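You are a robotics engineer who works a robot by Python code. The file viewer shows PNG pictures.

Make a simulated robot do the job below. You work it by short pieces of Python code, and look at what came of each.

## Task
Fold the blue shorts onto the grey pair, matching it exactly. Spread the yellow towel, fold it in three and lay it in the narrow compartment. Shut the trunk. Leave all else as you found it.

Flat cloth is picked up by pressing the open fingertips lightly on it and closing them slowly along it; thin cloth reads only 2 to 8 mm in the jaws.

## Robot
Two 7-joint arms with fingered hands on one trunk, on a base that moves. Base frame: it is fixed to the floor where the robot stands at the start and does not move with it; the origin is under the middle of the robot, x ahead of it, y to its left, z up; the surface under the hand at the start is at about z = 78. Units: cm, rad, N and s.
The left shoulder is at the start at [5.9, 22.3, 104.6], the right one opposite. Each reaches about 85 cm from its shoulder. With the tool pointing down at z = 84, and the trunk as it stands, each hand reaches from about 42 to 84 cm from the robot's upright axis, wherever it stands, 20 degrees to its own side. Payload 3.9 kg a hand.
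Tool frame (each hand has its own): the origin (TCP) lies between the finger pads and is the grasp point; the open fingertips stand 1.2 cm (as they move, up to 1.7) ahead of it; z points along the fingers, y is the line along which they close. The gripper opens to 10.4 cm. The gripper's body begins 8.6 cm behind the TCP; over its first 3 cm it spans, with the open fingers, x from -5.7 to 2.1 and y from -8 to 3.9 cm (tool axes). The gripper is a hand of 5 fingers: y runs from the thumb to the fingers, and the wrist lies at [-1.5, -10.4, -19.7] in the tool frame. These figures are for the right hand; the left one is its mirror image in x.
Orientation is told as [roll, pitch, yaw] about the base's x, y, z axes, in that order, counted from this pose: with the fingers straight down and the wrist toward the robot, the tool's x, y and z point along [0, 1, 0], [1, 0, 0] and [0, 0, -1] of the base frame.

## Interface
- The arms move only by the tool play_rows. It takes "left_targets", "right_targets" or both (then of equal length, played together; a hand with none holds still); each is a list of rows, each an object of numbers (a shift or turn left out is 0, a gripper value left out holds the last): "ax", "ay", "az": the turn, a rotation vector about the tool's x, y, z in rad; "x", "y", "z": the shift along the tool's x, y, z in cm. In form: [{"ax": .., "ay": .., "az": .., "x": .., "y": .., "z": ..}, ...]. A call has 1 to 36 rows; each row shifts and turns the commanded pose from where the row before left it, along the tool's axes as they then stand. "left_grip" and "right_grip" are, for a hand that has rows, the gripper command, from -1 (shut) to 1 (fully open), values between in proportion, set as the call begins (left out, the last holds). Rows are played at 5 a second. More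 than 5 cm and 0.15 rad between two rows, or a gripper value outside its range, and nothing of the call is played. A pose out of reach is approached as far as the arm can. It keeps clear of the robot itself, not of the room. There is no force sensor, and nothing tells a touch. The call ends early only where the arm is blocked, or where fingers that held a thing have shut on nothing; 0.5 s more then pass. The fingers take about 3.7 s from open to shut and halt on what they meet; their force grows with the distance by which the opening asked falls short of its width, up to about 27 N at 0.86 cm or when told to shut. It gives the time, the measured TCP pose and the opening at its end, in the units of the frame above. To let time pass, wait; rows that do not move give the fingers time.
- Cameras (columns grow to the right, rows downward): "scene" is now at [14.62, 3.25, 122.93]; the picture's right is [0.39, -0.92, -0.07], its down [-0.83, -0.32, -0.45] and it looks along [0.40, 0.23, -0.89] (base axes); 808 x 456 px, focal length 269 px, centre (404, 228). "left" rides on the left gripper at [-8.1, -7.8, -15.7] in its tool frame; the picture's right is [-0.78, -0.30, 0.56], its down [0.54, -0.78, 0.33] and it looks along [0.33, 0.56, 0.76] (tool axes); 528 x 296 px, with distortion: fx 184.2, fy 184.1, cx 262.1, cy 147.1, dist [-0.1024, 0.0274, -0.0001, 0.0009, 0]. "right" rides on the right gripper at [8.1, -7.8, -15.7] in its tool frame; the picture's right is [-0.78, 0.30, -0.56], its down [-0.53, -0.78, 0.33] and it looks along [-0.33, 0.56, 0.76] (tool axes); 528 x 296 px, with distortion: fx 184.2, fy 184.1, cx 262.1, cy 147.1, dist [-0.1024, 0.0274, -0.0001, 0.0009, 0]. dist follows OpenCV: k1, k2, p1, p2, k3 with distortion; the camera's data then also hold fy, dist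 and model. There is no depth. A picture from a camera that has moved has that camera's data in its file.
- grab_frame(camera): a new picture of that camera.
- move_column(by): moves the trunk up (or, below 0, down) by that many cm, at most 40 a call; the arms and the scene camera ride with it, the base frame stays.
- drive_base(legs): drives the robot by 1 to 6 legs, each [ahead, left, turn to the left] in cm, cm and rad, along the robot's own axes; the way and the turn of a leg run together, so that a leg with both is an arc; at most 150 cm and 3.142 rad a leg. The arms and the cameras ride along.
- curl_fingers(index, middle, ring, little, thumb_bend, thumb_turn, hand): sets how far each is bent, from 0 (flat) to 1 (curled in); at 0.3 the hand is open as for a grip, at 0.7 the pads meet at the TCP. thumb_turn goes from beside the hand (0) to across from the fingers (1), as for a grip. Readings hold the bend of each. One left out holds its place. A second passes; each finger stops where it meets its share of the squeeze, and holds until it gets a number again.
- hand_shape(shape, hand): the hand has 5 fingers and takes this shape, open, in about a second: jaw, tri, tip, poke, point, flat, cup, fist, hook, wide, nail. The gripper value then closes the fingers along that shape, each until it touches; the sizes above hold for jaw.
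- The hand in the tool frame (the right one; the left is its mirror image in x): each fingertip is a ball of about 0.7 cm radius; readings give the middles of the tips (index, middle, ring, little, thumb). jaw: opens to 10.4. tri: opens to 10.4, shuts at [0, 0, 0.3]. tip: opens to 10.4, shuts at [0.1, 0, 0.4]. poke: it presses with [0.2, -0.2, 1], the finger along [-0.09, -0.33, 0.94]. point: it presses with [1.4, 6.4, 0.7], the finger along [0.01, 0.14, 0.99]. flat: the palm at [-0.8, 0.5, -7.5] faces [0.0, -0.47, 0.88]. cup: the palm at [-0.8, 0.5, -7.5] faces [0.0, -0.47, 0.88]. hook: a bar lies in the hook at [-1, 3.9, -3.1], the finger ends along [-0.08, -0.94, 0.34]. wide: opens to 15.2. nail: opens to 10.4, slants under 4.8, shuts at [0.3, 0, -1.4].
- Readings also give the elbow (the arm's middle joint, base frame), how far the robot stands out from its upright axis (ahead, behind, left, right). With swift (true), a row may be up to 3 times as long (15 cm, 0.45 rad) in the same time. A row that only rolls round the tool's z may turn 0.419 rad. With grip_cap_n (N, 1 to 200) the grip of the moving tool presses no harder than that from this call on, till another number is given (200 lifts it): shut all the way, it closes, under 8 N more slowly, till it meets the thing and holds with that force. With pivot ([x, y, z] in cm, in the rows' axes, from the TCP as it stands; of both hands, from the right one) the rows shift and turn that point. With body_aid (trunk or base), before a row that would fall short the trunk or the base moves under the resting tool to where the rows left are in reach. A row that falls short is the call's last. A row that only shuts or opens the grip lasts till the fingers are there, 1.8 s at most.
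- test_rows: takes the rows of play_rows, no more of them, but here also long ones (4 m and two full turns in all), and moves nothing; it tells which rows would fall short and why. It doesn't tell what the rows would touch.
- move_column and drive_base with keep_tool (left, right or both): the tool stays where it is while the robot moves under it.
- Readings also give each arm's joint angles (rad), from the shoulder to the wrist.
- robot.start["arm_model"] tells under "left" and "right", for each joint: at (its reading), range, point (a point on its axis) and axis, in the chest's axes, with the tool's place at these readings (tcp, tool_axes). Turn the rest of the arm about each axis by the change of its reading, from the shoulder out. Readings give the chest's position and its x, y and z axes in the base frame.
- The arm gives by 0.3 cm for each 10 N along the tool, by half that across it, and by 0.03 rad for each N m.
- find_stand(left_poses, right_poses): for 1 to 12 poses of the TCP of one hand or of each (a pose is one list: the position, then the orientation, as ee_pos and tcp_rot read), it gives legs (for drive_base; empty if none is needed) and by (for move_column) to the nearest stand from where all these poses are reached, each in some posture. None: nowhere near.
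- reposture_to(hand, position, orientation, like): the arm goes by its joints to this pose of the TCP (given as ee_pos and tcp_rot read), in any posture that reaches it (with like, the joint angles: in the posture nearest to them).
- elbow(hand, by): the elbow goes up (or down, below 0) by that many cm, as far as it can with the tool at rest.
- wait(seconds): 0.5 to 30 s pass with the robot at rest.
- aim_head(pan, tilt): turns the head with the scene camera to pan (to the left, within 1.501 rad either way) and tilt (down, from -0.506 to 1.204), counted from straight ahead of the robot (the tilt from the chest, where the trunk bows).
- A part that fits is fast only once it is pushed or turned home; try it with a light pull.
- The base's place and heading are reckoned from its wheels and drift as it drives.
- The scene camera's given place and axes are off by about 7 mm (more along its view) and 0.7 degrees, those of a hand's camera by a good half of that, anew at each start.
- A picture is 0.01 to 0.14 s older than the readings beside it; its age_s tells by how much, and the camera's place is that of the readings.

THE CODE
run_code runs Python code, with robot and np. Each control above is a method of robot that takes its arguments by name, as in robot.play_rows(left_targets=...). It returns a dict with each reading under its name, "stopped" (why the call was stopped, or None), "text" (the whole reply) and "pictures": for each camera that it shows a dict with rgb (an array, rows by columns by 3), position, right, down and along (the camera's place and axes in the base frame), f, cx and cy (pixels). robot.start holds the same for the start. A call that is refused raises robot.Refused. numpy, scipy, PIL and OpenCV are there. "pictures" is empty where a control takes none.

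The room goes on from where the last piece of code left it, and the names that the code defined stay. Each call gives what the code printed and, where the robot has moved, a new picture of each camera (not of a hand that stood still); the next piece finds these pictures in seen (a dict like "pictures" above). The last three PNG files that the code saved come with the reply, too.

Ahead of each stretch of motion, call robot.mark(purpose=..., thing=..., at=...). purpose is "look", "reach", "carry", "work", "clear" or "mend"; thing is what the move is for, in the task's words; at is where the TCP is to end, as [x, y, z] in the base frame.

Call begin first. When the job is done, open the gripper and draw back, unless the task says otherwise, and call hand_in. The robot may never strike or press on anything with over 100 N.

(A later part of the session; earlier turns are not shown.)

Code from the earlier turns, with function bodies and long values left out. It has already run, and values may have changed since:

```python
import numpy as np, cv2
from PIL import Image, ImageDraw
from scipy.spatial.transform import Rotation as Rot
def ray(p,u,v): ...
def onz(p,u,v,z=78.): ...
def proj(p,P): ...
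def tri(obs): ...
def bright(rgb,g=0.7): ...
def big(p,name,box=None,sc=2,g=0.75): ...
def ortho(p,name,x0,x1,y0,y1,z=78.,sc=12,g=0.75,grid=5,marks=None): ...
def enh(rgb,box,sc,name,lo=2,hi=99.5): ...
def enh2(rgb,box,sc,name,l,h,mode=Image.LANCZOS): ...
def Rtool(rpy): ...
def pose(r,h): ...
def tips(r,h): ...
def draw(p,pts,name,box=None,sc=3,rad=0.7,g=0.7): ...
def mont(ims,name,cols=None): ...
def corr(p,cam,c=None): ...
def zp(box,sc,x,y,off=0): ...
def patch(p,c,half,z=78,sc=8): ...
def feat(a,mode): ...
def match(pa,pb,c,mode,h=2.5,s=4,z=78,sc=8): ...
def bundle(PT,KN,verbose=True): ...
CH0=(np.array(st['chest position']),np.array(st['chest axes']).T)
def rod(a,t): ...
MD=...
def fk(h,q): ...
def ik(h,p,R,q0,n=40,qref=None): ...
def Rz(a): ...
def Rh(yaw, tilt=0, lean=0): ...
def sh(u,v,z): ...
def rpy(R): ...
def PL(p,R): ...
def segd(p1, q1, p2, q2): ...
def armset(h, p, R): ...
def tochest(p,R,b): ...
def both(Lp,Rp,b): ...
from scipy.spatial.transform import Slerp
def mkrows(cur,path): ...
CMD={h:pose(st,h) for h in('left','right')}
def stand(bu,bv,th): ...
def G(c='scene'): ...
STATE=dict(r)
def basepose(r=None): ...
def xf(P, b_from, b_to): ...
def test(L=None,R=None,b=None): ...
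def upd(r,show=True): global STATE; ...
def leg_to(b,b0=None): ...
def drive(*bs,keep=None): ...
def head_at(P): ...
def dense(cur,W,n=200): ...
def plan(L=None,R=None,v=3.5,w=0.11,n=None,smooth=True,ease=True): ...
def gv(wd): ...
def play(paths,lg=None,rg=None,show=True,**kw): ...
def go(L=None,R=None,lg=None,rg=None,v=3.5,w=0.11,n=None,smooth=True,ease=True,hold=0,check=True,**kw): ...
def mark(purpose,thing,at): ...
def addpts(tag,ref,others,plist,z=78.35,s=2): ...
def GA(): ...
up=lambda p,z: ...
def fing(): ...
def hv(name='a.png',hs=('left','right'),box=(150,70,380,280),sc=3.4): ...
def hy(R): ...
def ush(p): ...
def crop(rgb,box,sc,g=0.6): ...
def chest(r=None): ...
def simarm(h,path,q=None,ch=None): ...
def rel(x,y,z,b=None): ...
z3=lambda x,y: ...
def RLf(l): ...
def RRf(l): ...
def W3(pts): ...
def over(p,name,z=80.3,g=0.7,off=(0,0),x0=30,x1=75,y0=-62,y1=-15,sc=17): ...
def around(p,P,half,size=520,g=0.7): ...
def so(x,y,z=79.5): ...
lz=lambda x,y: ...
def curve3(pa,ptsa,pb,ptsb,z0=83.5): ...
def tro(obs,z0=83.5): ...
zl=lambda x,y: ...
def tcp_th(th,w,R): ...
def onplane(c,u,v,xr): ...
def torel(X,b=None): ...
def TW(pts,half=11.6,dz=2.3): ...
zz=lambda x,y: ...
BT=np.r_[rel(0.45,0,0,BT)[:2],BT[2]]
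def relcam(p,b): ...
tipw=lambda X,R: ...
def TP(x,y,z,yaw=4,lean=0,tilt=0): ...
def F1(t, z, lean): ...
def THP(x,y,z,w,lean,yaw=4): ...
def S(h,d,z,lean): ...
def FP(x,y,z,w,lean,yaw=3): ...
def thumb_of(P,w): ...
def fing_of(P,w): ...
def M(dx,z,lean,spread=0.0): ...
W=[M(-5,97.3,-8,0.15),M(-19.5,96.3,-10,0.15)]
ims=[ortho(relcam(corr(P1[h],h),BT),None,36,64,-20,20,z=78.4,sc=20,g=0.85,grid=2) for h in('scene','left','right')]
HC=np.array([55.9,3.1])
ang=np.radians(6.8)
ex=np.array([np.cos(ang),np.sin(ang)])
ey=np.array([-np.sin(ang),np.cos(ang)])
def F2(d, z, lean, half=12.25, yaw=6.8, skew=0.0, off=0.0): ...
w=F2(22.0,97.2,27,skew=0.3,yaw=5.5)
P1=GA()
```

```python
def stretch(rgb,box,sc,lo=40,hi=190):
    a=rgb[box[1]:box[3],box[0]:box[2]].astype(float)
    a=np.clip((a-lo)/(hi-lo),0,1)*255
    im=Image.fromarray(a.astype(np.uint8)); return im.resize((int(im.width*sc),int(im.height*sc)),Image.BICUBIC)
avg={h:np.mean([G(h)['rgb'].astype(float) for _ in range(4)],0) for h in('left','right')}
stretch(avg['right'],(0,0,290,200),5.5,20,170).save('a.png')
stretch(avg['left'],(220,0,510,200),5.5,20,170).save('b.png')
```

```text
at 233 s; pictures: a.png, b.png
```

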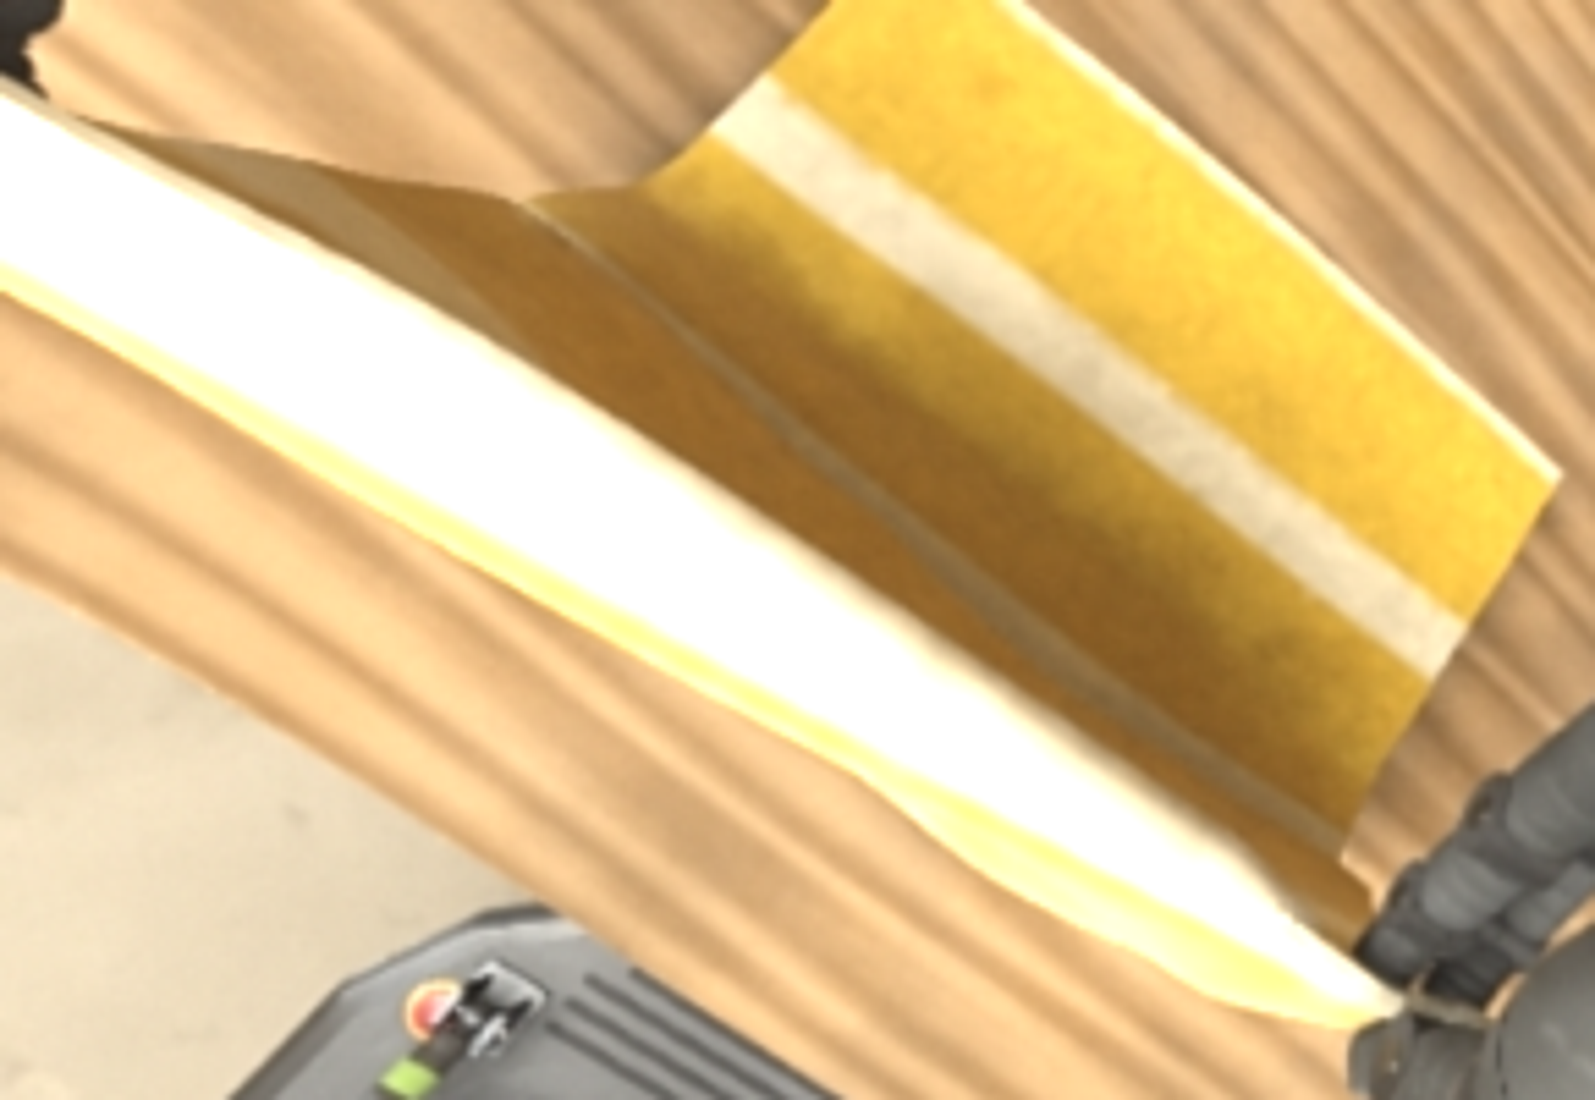

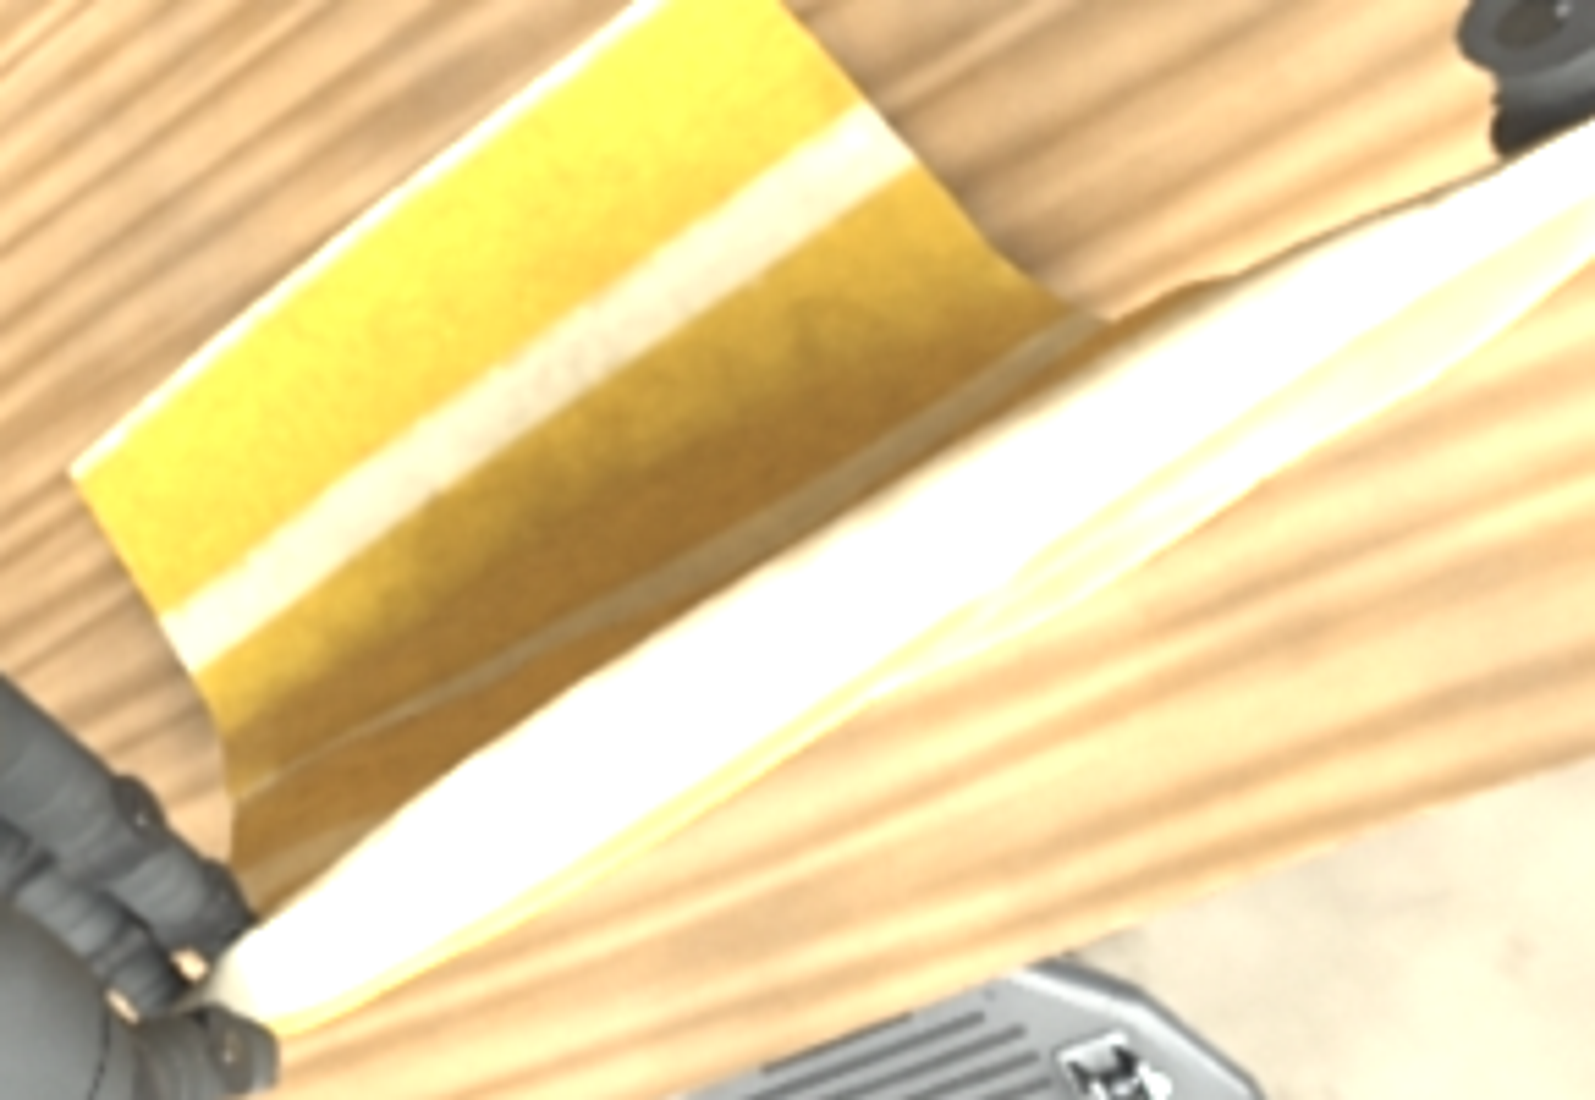

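```python
cl=relcam(corr(P1['left'],'left'),BT);cr=relcam(corr(P1['right'],'right'),BT);cs=relcam(corr(P1['scene'],'scene'),BT)
def T2(r,l):
    X,e=tri([(cr,r[0]/5.5-0.5,r[1]/5.5-0.5),(cl,220+l[0]/5.5-0.5,l[1]/5.5-0.5)]); q=X[:2]-HC
    return X.round(1),'d',round(-q@ex,1),'lat',round(q@ey,1),e
for n,r,l in [('A left corner',(518,202),(233,803)),('s5 near left',(705,130),(195,672)),('s5 far left',(768,72),(160,622)),('s5 near right',(1430,680),(915,158)),('s5 far right',(1466,622),(866,100)),('s4 far right',(1347,833),(1075,305)),('A right',(1368,887),(1205,281)),('s1 low left',(335,178),(232,875))]:
    print(n,T2(r,l))
for n,c,u,v in [('far left',cl,220+70/5.5-.5,470/5.5-.5),('far right',cr,1562/5.5-.5,474/5.5-.5)]:
    X=onz(c,u,v,78.4);q=X[:2]-HC;print(n,X.round(1),round(-q@ex,1),round(q@ey,1))
for h in CMD:
    t=np.array([torel(t,BT) for t in tips(STATE,h)]);m=(t[4]+(t[0]+t[1])/2)/2;q=m[:2]-HC
    print(h,m.round(1),round(-q@ex,1),round(q@ey,1))
# top corners of the held edge, from the scene picture, on the vertical plane of the grips
for n,(u,v),xx in [('top left',(140,428),33.0),('top right',(931,351),35.8),('s3 left top',(178,543),33.0),('s3 right top',(868,517),35.0)]:
    d=ray(cs,270+u/4-.5,40+v/4-.5);o=cs['position'];X=o+d*(xx-o[0])/d[0];q=X[:2]-HC;print(n,X.round(1),round(q@ey,1))
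```

```text
A left corner (array([37.7, 15.8, 83.5]), 'd', np.float64(16.6), 'lat', np.float64(14.8), [array([ 0.1, -0.2]), array([0.1, 0.2])])
s5 near left (array([43.2, 16.1, 80.2]), 'd', np.float64(11.1), 'lat', np.float64(14.4), [array([ 0.1, -0.1]), array([0.1, 0.1])])
s5 far left (array([46.3, 17.1, 78.4]), 'd', np.float64(7.8), 'lat', np.float64(15.1), [array([-0.2,  0.4]), array([-0.2, -0.3])])
s5 near right (array([ 45.6, -12.2,  79.6]), 'd', np.float64(12.0), 'lat', np.float64(-13.9), [array([ 0.2, -0.3]), array([0.3, 0.4])])
s5 far right (array([ 48.1, -11.9,  79.8]), 'd', np.float64(9.5), 'lat', np.float64(-13.9), [array([-0.1,  0.1]), array([-0.1, -0.1])])
s4 far right (array([ 39. , -12.8,  81.1]), 'd', np.float64(18.7), 'lat', np.float64(-13.8), [array([ 0.1, -0.2]), array([0.2, 0.2])])
A right (array([ 37.4, -13.4,  85.1]), 'd', np.float64(20.3), 'lat', np.float64(-14.2), [array([-0.3,  0.5]), array([-0.5, -0.6])])
s1 low left (array([35.2, 14.9, 88.6]), 'd', np.float64(19.1), 'lat', np.float64(14.1), [array([ 0.1, -0.2]), array([0.1, 0.1])])
far left [54.  17.7 78.4] 0.2 14.8
far right [ 56.2 -11.5  78.4] 1.4 -14.6
left [32.3 12.8 97.2] 22.3 12.5
right [ 34.8 -11.8  97. ] 22.7 -12.3
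top left [33.  15.2 97.8] 14.8
top right [ 35.8 -14.4  98.8] -15.0
s3 left top [33.  15.5 91.9] 15.0
s3 right top [ 35.  -13.8  91.1] -14.3
at 233 s; pictures: none, as the robot has not moved
```

```python
HC=np.array([55.1,3.1]); ang=np.radians(4.4)
ex=np.array([np.cos(ang),np.sin(ang)]);ey=np.array([-np.sin(ang),np.cos(ang)])
def F3(d,h,lean): return F2(d,78.4+h,lean,half=12.25,yaw=4.4,off=0.1)
W=[F3(17.9,18.3,27),F3(16.2,16.9,27),F3(15.1,15.3,27),F3(12.7,13.9,27),F3(8.7,10.7,26),F3(4.8,6.2,23),F3(2.9,3.8,21)]
We=F3(2.0,2.2,20)
print(test([w[0] for w in W+[We]],[w[1] for w in W+[We]]))
for i,h in enumerate(('left','right')):
    P=plan(**{'L' if h=='left' else 'R':[w[i] for w in W+[We]]})[h]
    o=simarm(h,P); print(h,o[-1][0].round(2),o[-1][1].round(1),round(max(x[2] for x in o),3))
mark('work','yellow towel',We[0][0])
go(L=[w[0] for w in W],R=[w[1] for w in W],v=1.5,w=0.06,hold=1)
P1=GA()
big(P1['scene'],'a.png',box=(290,70,520,250),sc=5)
ims=[ortho(relcam(corr(P1[h],h),BT),None,32,62,-18,22,z=78.4,sc=20,g=0.85,grid=2) for h in('scene','left','right')]
mont(ims,'b.png',2)
```

```text
every row is in reach
left [ 1.83  0.33 -1.87  0.92  1.62 -1.17  0.69] [ 13.7  79.  107.1] 0.0
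right [ 1.8   0.08 -1.89  0.59 -1.4   1.17 -2.7 ] [ 20.6  25.4 106. ] 0.001
t 237.4 stopped None base [-20.59, 44.16, 0.105]
  left [43.89, 66.55, 82.3] [ 0.  21.1 10.9] w 0.0 elbow [13.2, 79.8, 108.2]
  right [48.39, 42.71, 82.36] [-0.1 21.1 10.9] w 0.0 elbow [20.5, 24.0, 107.5]
   left joints allow a turn about the tool's z of [1.047, -0.873]
   right joints allow a turn about the tool's z of [0.698, -0.175]
   err left [ 0.02 -0.11  0.1 ] [-0.   0.1  0.1]
   err right [-0.08  0.12  0.16] [-0.1  0.1  0.1]
at 237 s; pictures: scene, right, left, a.png, b.png
```

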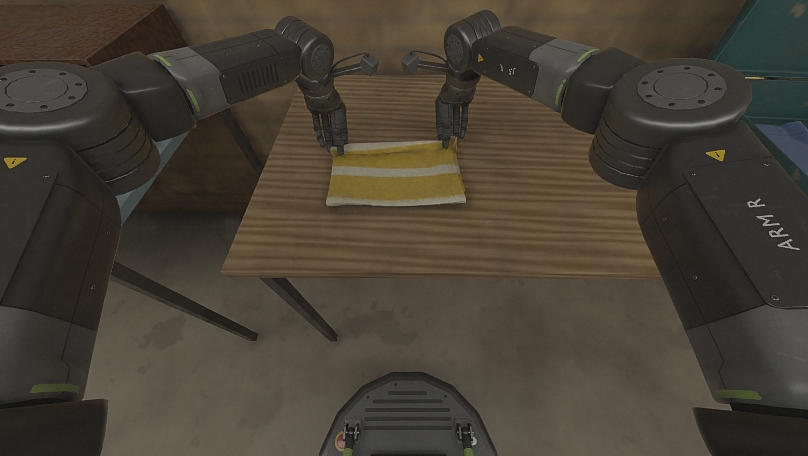

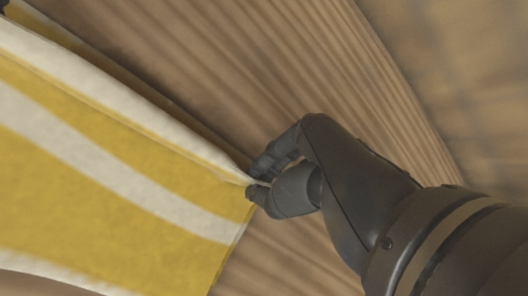

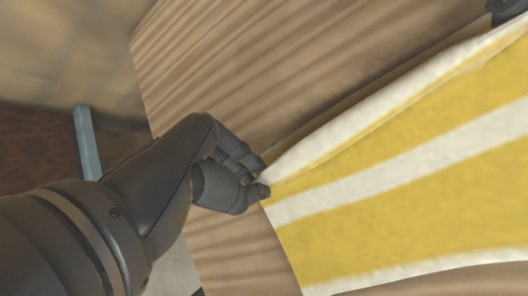

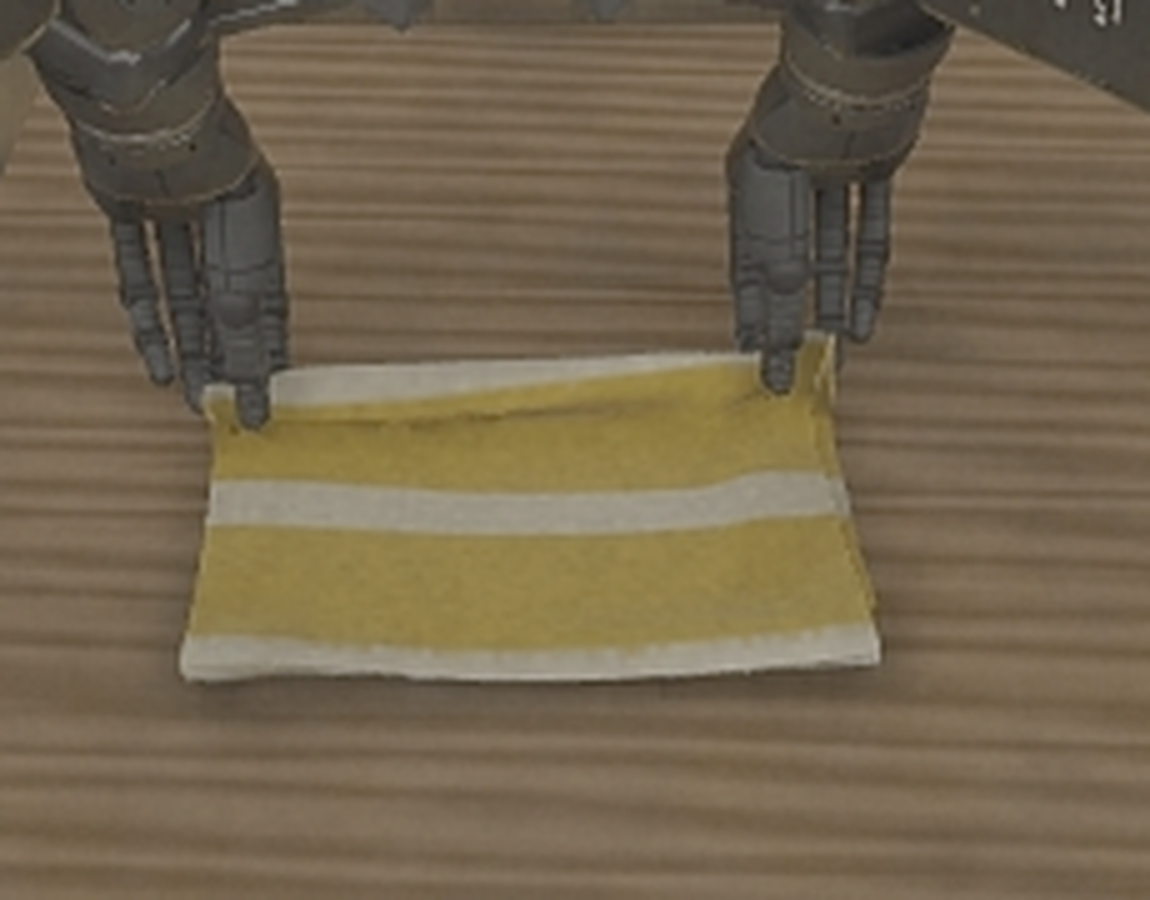

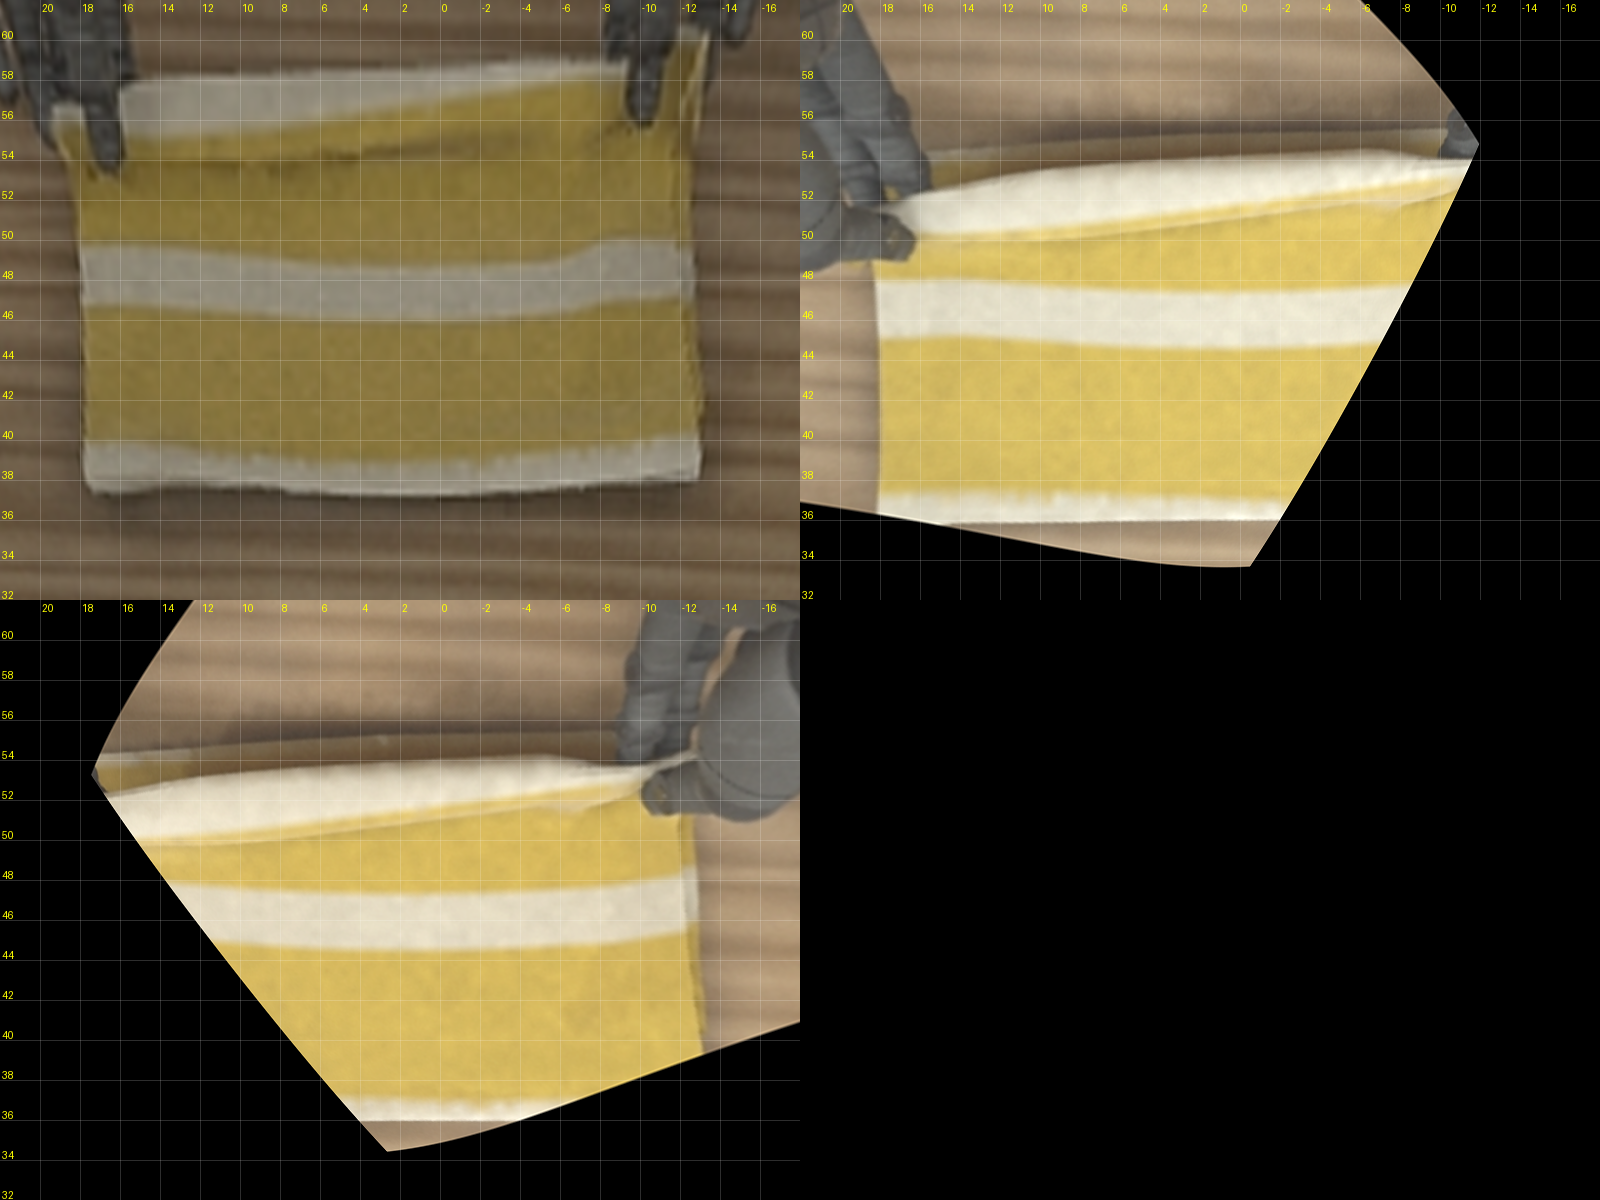

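```python
Le=F2(2.5,80.7,20,half=12.25,yaw=4.4,off=0.05)[0];Re=F2(2.0,80.7,20,half=12.25,yaw=4.4,off=0.05)[1]
go(L=[Le],R=[Re],n=3,ease=False,show=False)
TH={h:torel(tips(STATE,h)[4],BT) for h in CMD};print(TH)
Lw=[THP(TH['left'][0],TH['left'][1],81.3,3.2,6,4.4)]
Rw=[THP(TH['right'][0],TH['right'][1],81.3,3.2,6,4.4)]
mark('clear','yellow towel',Lw[-1][0])
go(L=Lw,R=Rw,lg=3.2,rg=3.2,n=6,ease=False,hold=1)
for h in CMD: print(h,np.array([torel(t,BT) for t in tips(STATE,h)]).round(2))
P1=GA()
big(P1['scene'],'a.png',box=(290,70,520,250),sc=5)
hv('c.png')
ims=[ortho(relcam(corr(P1[h],h),BT),None,32,62,-18,22,z=79.3,sc=20,g=0.85,grid=2) for h in('scene','left','right')]
mont(ims,'b.png',2)
```

```text
{'left': array([50.29, 15.19, 81.15]), 'right': array([52.88, -9.27, 80.95])}
t 240.1 stopped None base [-20.59, 44.16, 0.105]
  left [45.21, 66.96, 81.36] [-0.2  6.  10.8] w 3.29 elbow [11.6, 82.9, 109.1]
  right [50.49, 43.02, 81.39] [-0.2  6.1 10.8] w 3.46 elbow [20.3, 20.1, 108.8]
   left joints allow a turn about the tool's z of [1.396, -1.222]
   right joints allow a turn about the tool's z of [1.047, -0.349]
   err left [ 0.   -0.02  0.  ] [-0.2 -0.  -0. ]
   err right [-0.02  0.06  0.03] [-0.2  0.   0. ]
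left [[54.88 14.95 80.75]
 [54.76 16.64 80.77]
 [54.69 18.22 81.13]
 [55.04 19.88 82.28]
 [50.21 15.2  81.3 ]]
right [[ 57.46  -8.27  80.71]
 [ 57.57 -10.01  80.78]
 [ 57.69 -11.56  81.18]
 [ 58.09 -13.15  82.33]
 [ 52.7   -9.22  81.37]]
at 240 s; pictures: scene, right, left, a.png, c.png, b.png
```

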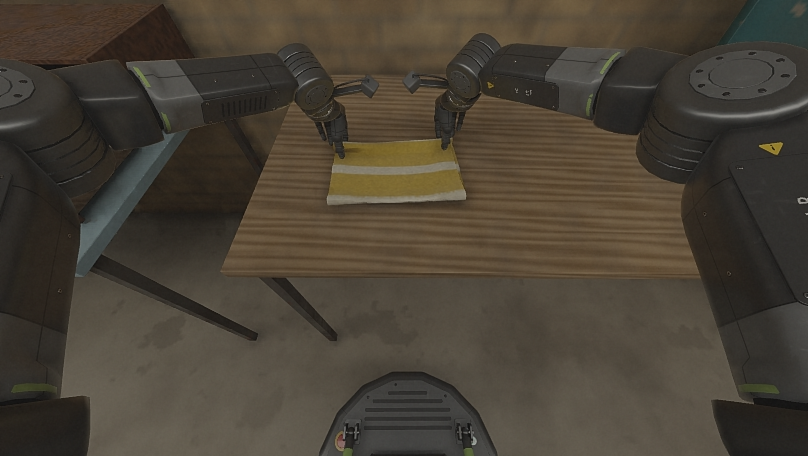

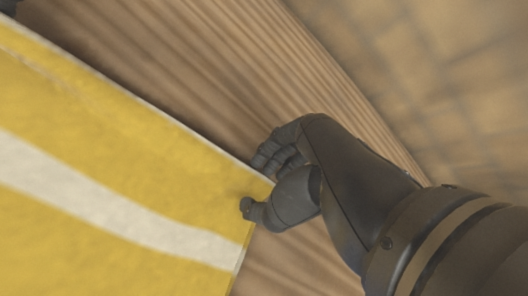

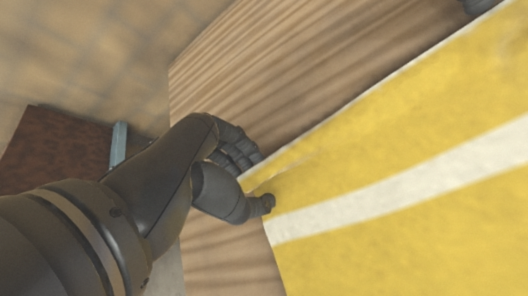

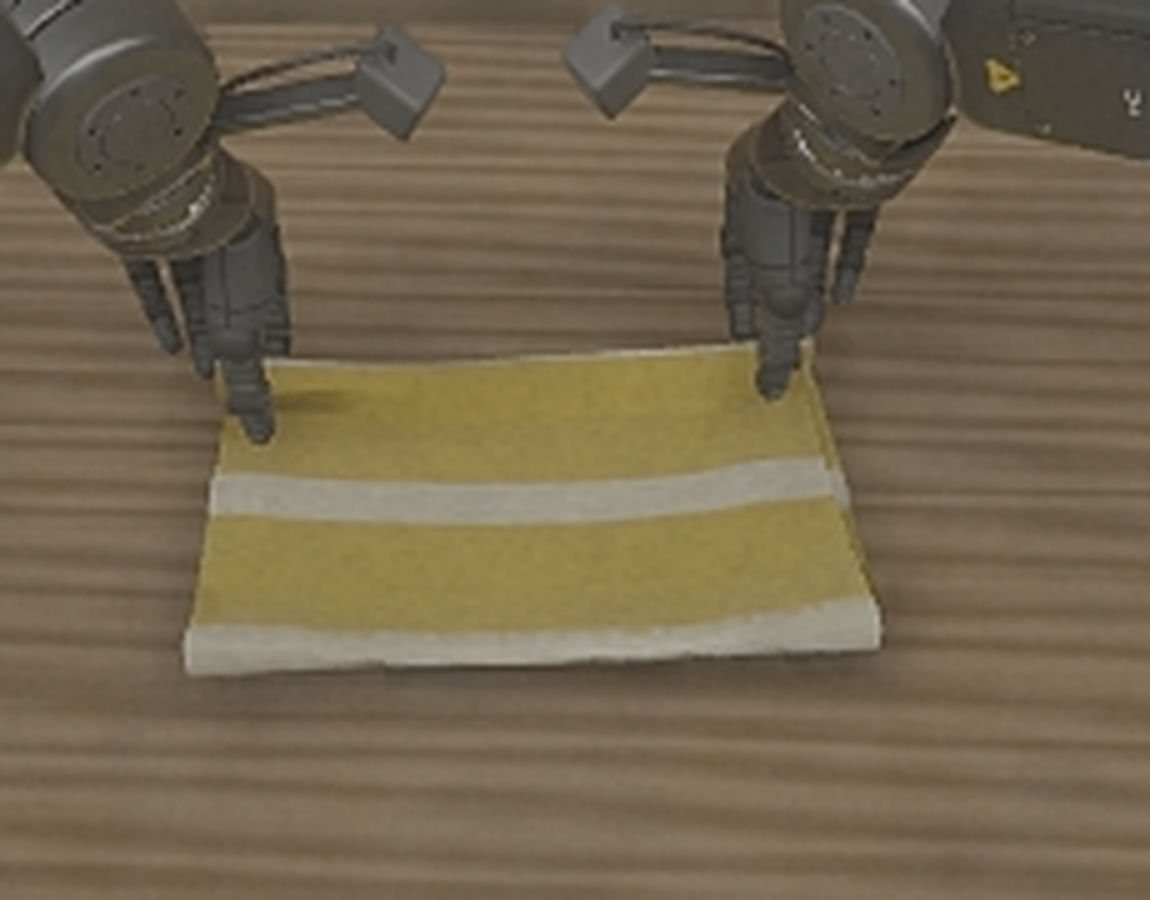

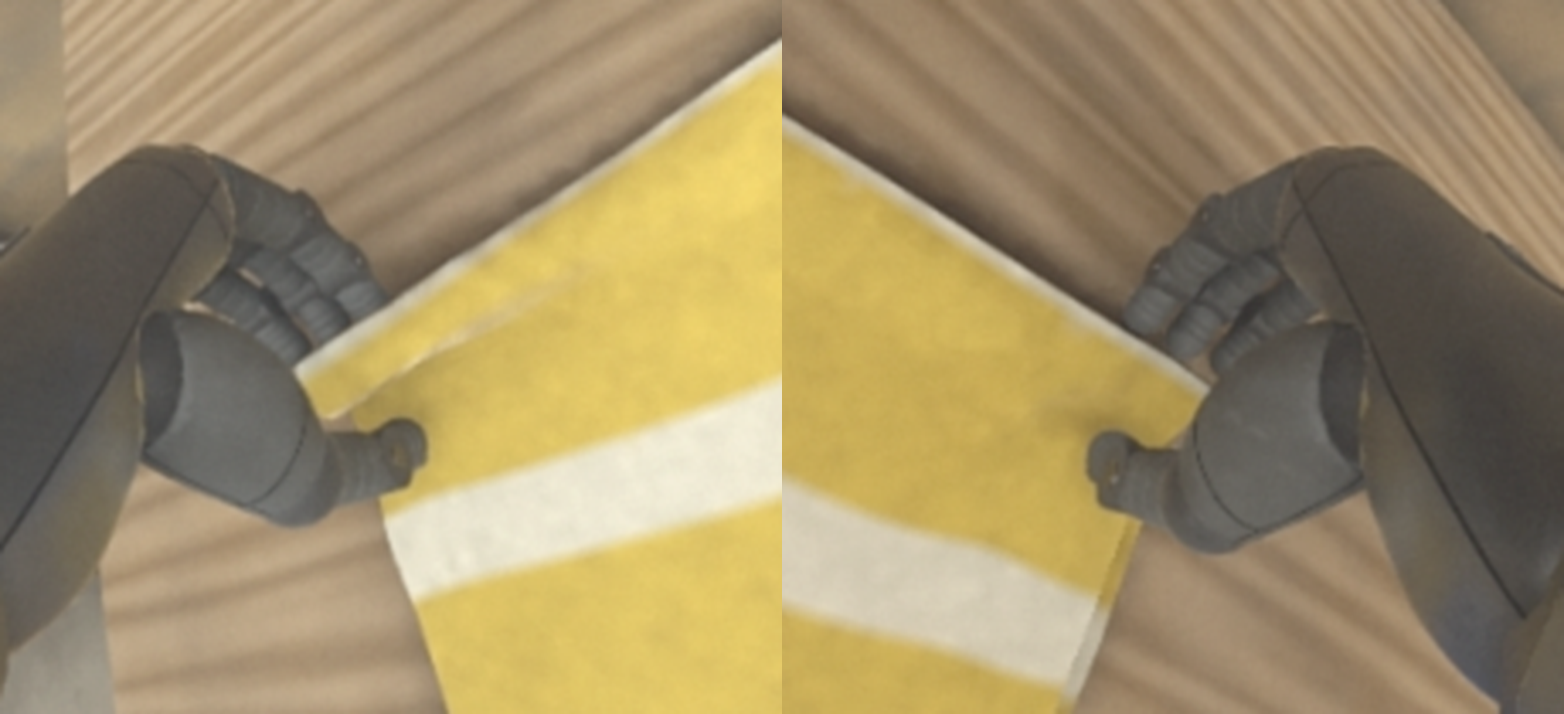

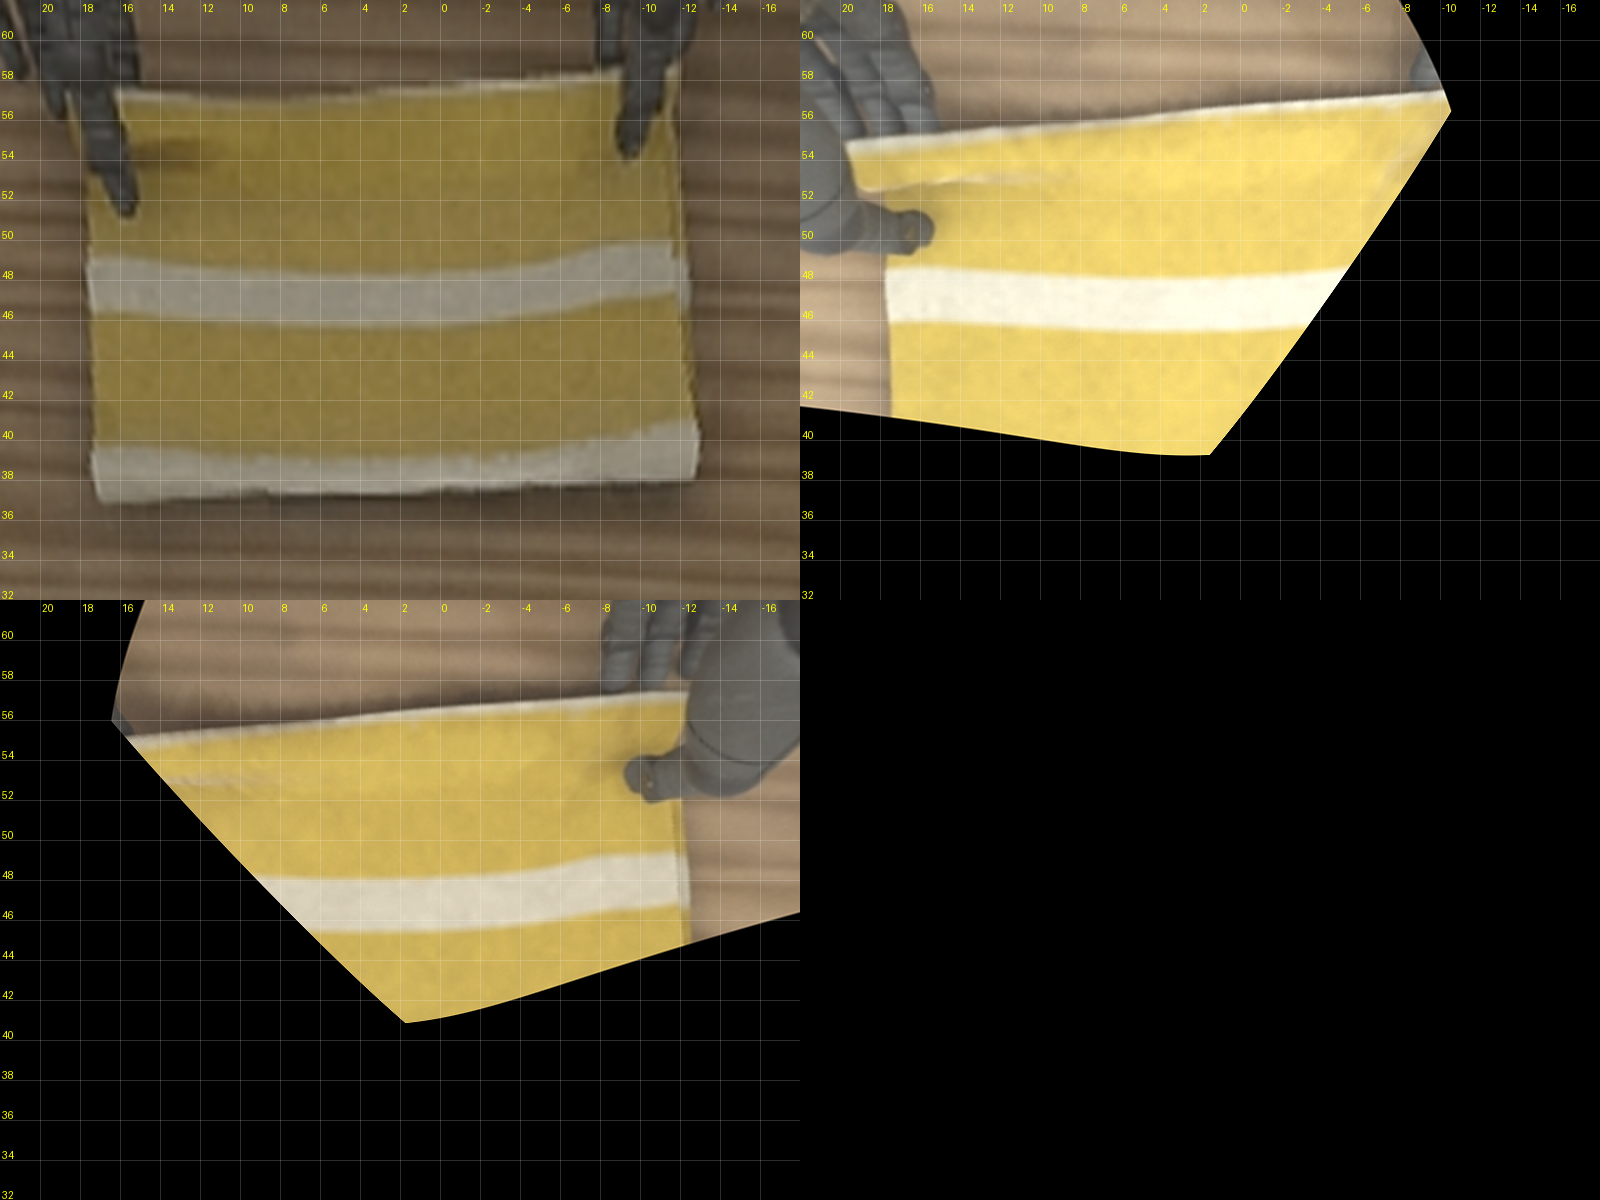

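```python
print(MD['left']['rg'].T, MD['right']['rg'].T, CH0[0])
def LAY(y,z,lean,xc=53.2,half=11.2,yaw=-88.5):
    a=np.radians(yaw+90); u=np.array([np.cos(a),np.sin(a),0]); c=np.array([xc,y,z])
    return (c+half*u,Rh(yaw,0,lean)),(c-half*u,Rh(yaw,0,lean))
KEY=[LAY(-78,107,-8),LAY(-80.5,93.5,-15),LAY(-72,84.5,-5),LAY(-65.5,80,10)]
res=[]
for bx in(0,3,6):
    for by in np.arange(-70,-14,5):
        for hdg in(-35,-45,-55,-65,-75):
            for dz in(0,8):
                b=[bx,by,np.radians(hdg),dz]
                m=min(both(k[0],k[1],b) for k in KEY)
                if m>-50:
                    ds=[np.linalg.norm(tochest(k[i][0]+k[i][1]@np.array([1.5*(1-2*i),-10.4,-19.7]),k[i][1],b)[0]-MD[h]['pt'][1]) for k in KEY for i,h in enumerate(('left','right'))]
                    res.append((round(m,1),bx,by,hdg,dz,round(max(ds),1)))
res.sort(reverse=True)
for r in res[:40]: print(r)
```

```text
[[-1.15 -0.4  -2.57  0.03 -2.86 -2.01 -3.  ]
 [ 2.97  2.57  2.57  2.51  2.86  2.01  3.  ]] [[-1.15 -0.4  -2.57  0.03 -2.86 -2.01 -3.  ]
 [ 2.97  2.57  2.57  2.51  2.86  2.01  3.  ]] [  2.16   0.15 105.26]
(np.float64(0.2), 6, np.int64(-30), -55, 8, np.float64(58.3))
(np.float64(0.2), 6, np.int64(-30), -55, 0, np.float64(60.5))
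(np.float64(0.2), 6, np.int64(-35), -45, 8, np.float64(58.5))
(np.float64(0.2), 6, np.int64(-35), -45, 0, np.float64(60.7))
(np.float64(0.2), 6, np.int64(-35), -55, 8, np.float64(54.8))
(np.float64(0.2), 6, np.int64(-35), -55, 0, np.float64(57.1))
(np.float64(0.2), 6, np.int64(-40), -35, 8, np.float64(58.9))
(np.float64(0.2), 6, np.int64(-40), -35, 0, np.float64(61.1))
(np.float64(0.2), 6, np.int64(-40), -45, 8, np.float64(55.1))
(np.float64(0.2), 6, np.int64(-40), -45, 0, np.float64(57.4))
(np.float64(0.2), 6, np.int64(-40), -55, 8, np.float64(51.5))
(np.float64(0.2), 6, np.int64(-40), -55, 0, np.float64(54.0))
(np.float64(0.2), 6, np.int64(-45), -35, 8, np.float64(55.7))
(np.float64(0.2), 6, np.int64(-45), -35, 0, np.float64(58.0))
(np.float64(0.2), 6, np.int64(-45), -45, 8, np.float64(51.9))
(np.float64(0.2), 6, np.int64(-45), -45, 0, np.float64(54.4))
(np.float64(0.2), 6, np.int64(-50), -35, 8, np.float64(52.7))
(np.float64(0.2), 6, np.int64(-50), -35, 0, np.float64(55.2))
(np.float64(0.2), 3, np.int64(-30), -55, 8, np.float64(60.3))
(np.float64(0.2), 3, np.int64(-35), -45, 8, np.float64(60.5))
(np.float64(0.2), 3, np.int64(-35), -55, 8, np.float64(56.9))
(np.float64(0.2), 3, np.int64(-35), -55, 0, np.float64(59.2))
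(np.float64(0.2), 3, np.int64(-40), -35, 8, np.float64(61.1))
(np.float64(0.2), 3, np.int64(-40), -45, 8, np.float64(57.3))
(np.float64(0.2), 3, np.int64(-40), -45, 0, np.float64(59.5))
(np.float64(0.2), 3, np.int64(-45), -35, 8, np.float64(58.0))
(np.float64(0.2), 3, np.int64(-45), -35, 0, np.float64(60.2))
(np.float64(0.2), 3, np.int64(-45), -45, 8, np.float64(54.2))
(np.float64(0.2), 3, np.int64(-45), -45, 0, np.float64(56.6))
(np.float64(0.2), 3, np.int64(-50), -35, 8, np.float64(55.1))
(np.float64(0.2), 3, np.int64(-50), -35, 0, np.float64(57.5))
(np.float64(0.2), 0, np.int64(-40), -45, 8, np.float64(59.5))
(np.float64(0.2), 0, np.int64(-45), -35, 8, np.float64(60.3))
(np.float64(0.2), 0, np.int64(-50), -35, 8, np.float64(57.6))
(np.float64(0.2), 0, np.int64(-50), -35, 0, np.float64(59.8))
at 240 s; pictures: none, as the robot has not moved
```

```python
def caps_of(h,q,pc,Rc):
    tp,tR,P,A=fk(h,q); sg=1 if h=='left' else -1
    w=lambda x:Rc@x+pc
    S,E,Wr=w(P[1]),w(P[3]),w(P[5]); p=w(tp);R=Rc@tR
    return S,E,Wr,p,R
def simpath(b,seqs,q0=None):
    # seqs: dict h -> list of world poses at base b (b[3]=column offset)
    Rb=Rz(b[2]); pc=Rb@(CH0[0]+np.array([0,0,b[3] if len(b)>3 else 0]))+np.array([b[0],b[1],0]); Rc=Rb@CH0[1]
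    out={}
    for h,seq in seqs.items():
        path=[]
        for a,c in zip(seq[:-1],seq[1:]):
            n=int(max(2,np.linalg.norm(a[0]-c[0])/2.5,np.linalg.norm(Rot.from_matrix(a[1].T@c[1]).as_rotvec())/0.08))
            Rs=Slerp([0,1],Rot.from_matrix([a[1],c[1]]))
            path.append([(a[0]+(c[0]-a[0])*t,Rs(t).as_matrix()) for t in np.arange(1,n+1)/n])
        q=np.array(STATE[h+'_joint angles'] if q0 is None else q0[h]); o=[]
        for seg in path:
            r=simarm(h,seg,q,(pc,Rc)); q=r[-1][0]; o.append((q,r[-1][1],max(x[2] for x in r),caps_of(h,q,pc,Rc)))
        out[h]=o
    return out
pick=(TP(41.2,13.6,80,3.5,-14),TP(42.4,-8.8,80,3.5,-14))
b0=basepose()
for b in ([4,-42,np.radians(-50),0],[5,-40,np.radians(-55),0],[4,-47,np.radians(-42),0],[5,-36,np.radians(-62),0]):
    print('stand',b)
    seqs={h:[xf(CMD[h],b0,b),xf(pick[i],b0,b),xf((pick[i][0]+[8,1,14],pick[i][1]),b0,b)]+[k[i] for k in KEY] for i,h in enumerate(('left','right'))}
    o=simpath(b,seqs)
    for k in range(2,6):
        L_,R_=o['left'][k],o['right'][k]
        f=lambda a,b_,c,d:float(segd(a[None],b_[None],c[None],d[None])[0])
        cl_=min(f(L_[3][i],L_[3][i+1],R_[3][j],R_[3][j+1]) for i in range(2) for j in range(2))
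        print('  ',L_[0].round(2),L_[1].round(0),round(L_[2],2),'|',R_[0].round(2),R_[1].round(0),round(R_[2],2),'arm gap',round(cl_,1))
```

```text
stand [4, -42, np.float64(-0.8726646259971648), 0]
   [ 2.19  0.71 -1.69  1.1   2.01 -1.11 -0.29] [ 55. -38. 116.] 0.0 | [ 2.49 -0.15 -1.87  1.24 -1.48  1.75 -1.27] [ 11. -75. 126.] 0.0 arm gap 24.2
   [ 1.94  0.81 -1.73  1.31  1.93 -0.7  -0.29] [ 57. -36. 109.] 0.0 | [ 2.33 -0.19 -2.07  1.45 -1.66  1.61 -0.97] [ 14. -77. 121.] 0.0 arm gap 24.6
   [ 1.89  0.98 -1.84  1.49  1.85 -0.72 -0.27] [ 58. -31. 107.] 0.0 | [ 2.18 -0.3  -2.04  1.47 -1.61  1.56 -0.79] [ 18. -75. 117.] 0.0 arm gap 24.7
   [ 1.92  1.   -1.93  1.51  1.79 -0.9  -0.23] [ 58. -30. 107.] 0.0 | [ 2.05 -0.3  -1.97  1.45 -1.54  1.47 -0.77] [ 18. -76. 113.] 0.0 arm gap 24.6
stand [5, -40, np.float64(-0.9599310885968813), 0]
   [ 2.23  0.8  -1.74  1.18  1.97 -1.1  -0.22] [ 57. -37. 116.] 0.0 | [ 2.48 -0.2  -1.86  1.18 -1.5   1.7  -1.34] [ 11. -72. 126.] 0.0 arm gap 24.6
   [ 1.99  0.9  -1.79  1.38  1.88 -0.68 -0.2 ] [ 59. -35. 109.] 0.0 | [ 2.32 -0.24 -2.06  1.4  -1.68  1.56 -1.04] [ 13. -74. 121.] 0.0 arm gap 24.9
   [ 1.94  1.07 -1.9   1.56  1.79 -0.7  -0.18] [ 59. -30. 107.] 0.0 | [ 2.17 -0.33 -2.03  1.43 -1.63  1.53 -0.86] [ 16. -73. 116.] 0.0 arm gap 25.0
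   [ 1.96  1.09 -1.98  1.58  1.74 -0.89 -0.16] [ 59. -29. 107.] 0.0 | [ 2.05 -0.33 -1.97  1.42 -1.56  1.44 -0.84] [ 17. -74. 113.] 0.0 arm gap 24.9
stand [4, -47, np.float64(-0.7330382858376184), 0]
   [ 2.16  0.63 -1.64  1.1   2.04 -1.13 -0.34] [ 54. -38. 116.] 0.0 | [ 2.54 -0.08 -1.87  1.39 -1.41  1.83 -1.1 ] [ 14. -80. 127.] 0.0 arm gap 23.7
   [ 1.91  0.73 -1.68  1.31  1.96 -0.73 -0.35] [ 56. -36. 109.] 0.0 | [ 2.37 -0.13 -2.06  1.59 -1.57  1.69 -0.81] [ 17. -81. 123.] 0.0 arm gap 24.4
   [ 1.86  0.89 -1.78  1.48  1.88 -0.75 -0.35] [ 56. -31. 107.] 0.0 | [ 2.2  -0.26 -2.03  1.58 -1.53  1.62 -0.63] [ 21. -79. 118.] 0.0 arm gap 24.4
   [ 1.88  0.91 -1.89  1.5   1.81 -0.92 -0.31] [ 56. -30. 107.] 0.0 | [ 2.07 -0.26 -1.97  1.55 -1.49  1.5  -0.59] [ 22. -80. 114.] 0.0 arm gap 24.3
stand [5, -36, np.float64(-1.0821041362364843), 0]
   [ 2.26  0.88 -1.78  1.16  1.94 -1.11 -0.19] [ 58. -37. 115.] 0.0 | [ 2.43 -0.32 -1.86  0.97 -1.54  1.63 -1.51] [ 10. -67. 124.] 0.0 arm gap 24.7
   [ 2.02  0.99 -1.83  1.37  1.85 -0.67 -0.17] [ 60. -35. 109.] 0.0 | [ 2.27 -0.33 -2.06  1.21 -1.72  1.48 -1.19] [ 12. -70. 119.] 0.0 arm gap 25.0
   [ 1.98  1.16 -1.93  1.55  1.76 -0.7  -0.14] [ 60. -30. 107.] 0.0 | [ 2.03 -0.36 -1.92  1.29 -1.82  1.58 -1.04] [ 13. -71. 113.] 0.0 arm gap 25.1
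   [ 1.99  1.18 -2.01  1.58  1.72 -0.89 -0.12] [ 60. -29. 107.] 0.0 | [ 1.9  -0.36 -1.84  1.29 -1.74  1.54 -1.02] [ 14. -72. 109.] 0.0 arm gap 25.1
at 240 s; pictures: none, as the robot has not moved
```

```python
cL=torel(CMD['left'][0],BT);cR=torel(CMD['right'][0],BT)
FL=(42.55,13.7);FR=(43.35,-8.7)
Lw=[TP(cL[0]+1.2,cL[1]+0.1,82.6,4.4,2),TP(cL[0]+0.3,cL[1],85.2,4,-1),FP(45.5,14.1,85.2,4.85,-7,2.5),FP(*FL,82.8,4.85,-8.5,2),FP(*FL,79.58,4.85,-8.5,2)]
Rw=[TP(cR[0]+1.0,cR[1]+0.1,82.6,4.4,2),TP(cR[0]+0.1,cR[1],85.2,4,-1),FP(46.8,-8.7,85.2,4.85,-7,2.5),FP(*FR,82.8,4.85,-8.5,2),FP(*FR,79.58,4.85,-8.5,2)]
print(thumb_of(Lw[-1],4.85),thumb_of(Rw[-1],4.85))
mark('reach','yellow towel',Lw[-1][0])
go(L=Lw[:4],R=Rw[:4],lg=4.85,rg=4.85,v=1.8)
P1=GA()
big(P1['scene'],'a.png',box=(290,70,520,250),sc=5)
ims=[ortho(relcam(corr(P1[h],h),BT),None,32,62,-18,22,z=79.3,sc=20,g=0.85,grid=2) for h in('scene','left','right')]
mont(ims,'b.png',2)
for h in P1: print(h,torel(corr(P1[h],h)['position'],BT))
```

```text
[36.32 13.48 78.76] [37.12 -8.92 78.76]
t 243.5 stopped None base [-20.59, 44.16, 0.105]
  left [32.17, 63.67, 82.79] [ 0.  -8.4  8.6] w 4.67 elbow [6.7, 88.9, 111.4]
  right [35.45, 41.55, 82.81] [-0.1 -8.4  8.7] w 4.84 elbow [17.2, 11.1, 113.9]
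   left joints allow a turn about the tool's z of [0.873, -1.745]
   right joints allow a turn about the tool's z of [5.061, -0.873]
   err left [-0.07 -0.07  0.06] [-0.   0.1  0.2]
   err right [-0.09 -0.02  0.08] [-0.1  0.1  0.3]
scene [  0.59   0.44 124.35]
left [29.18  4.46 97.33]
right [29.88 -1.31 97.47]
at 243 s; pictures: scene, right, left, a.png, b.png
```

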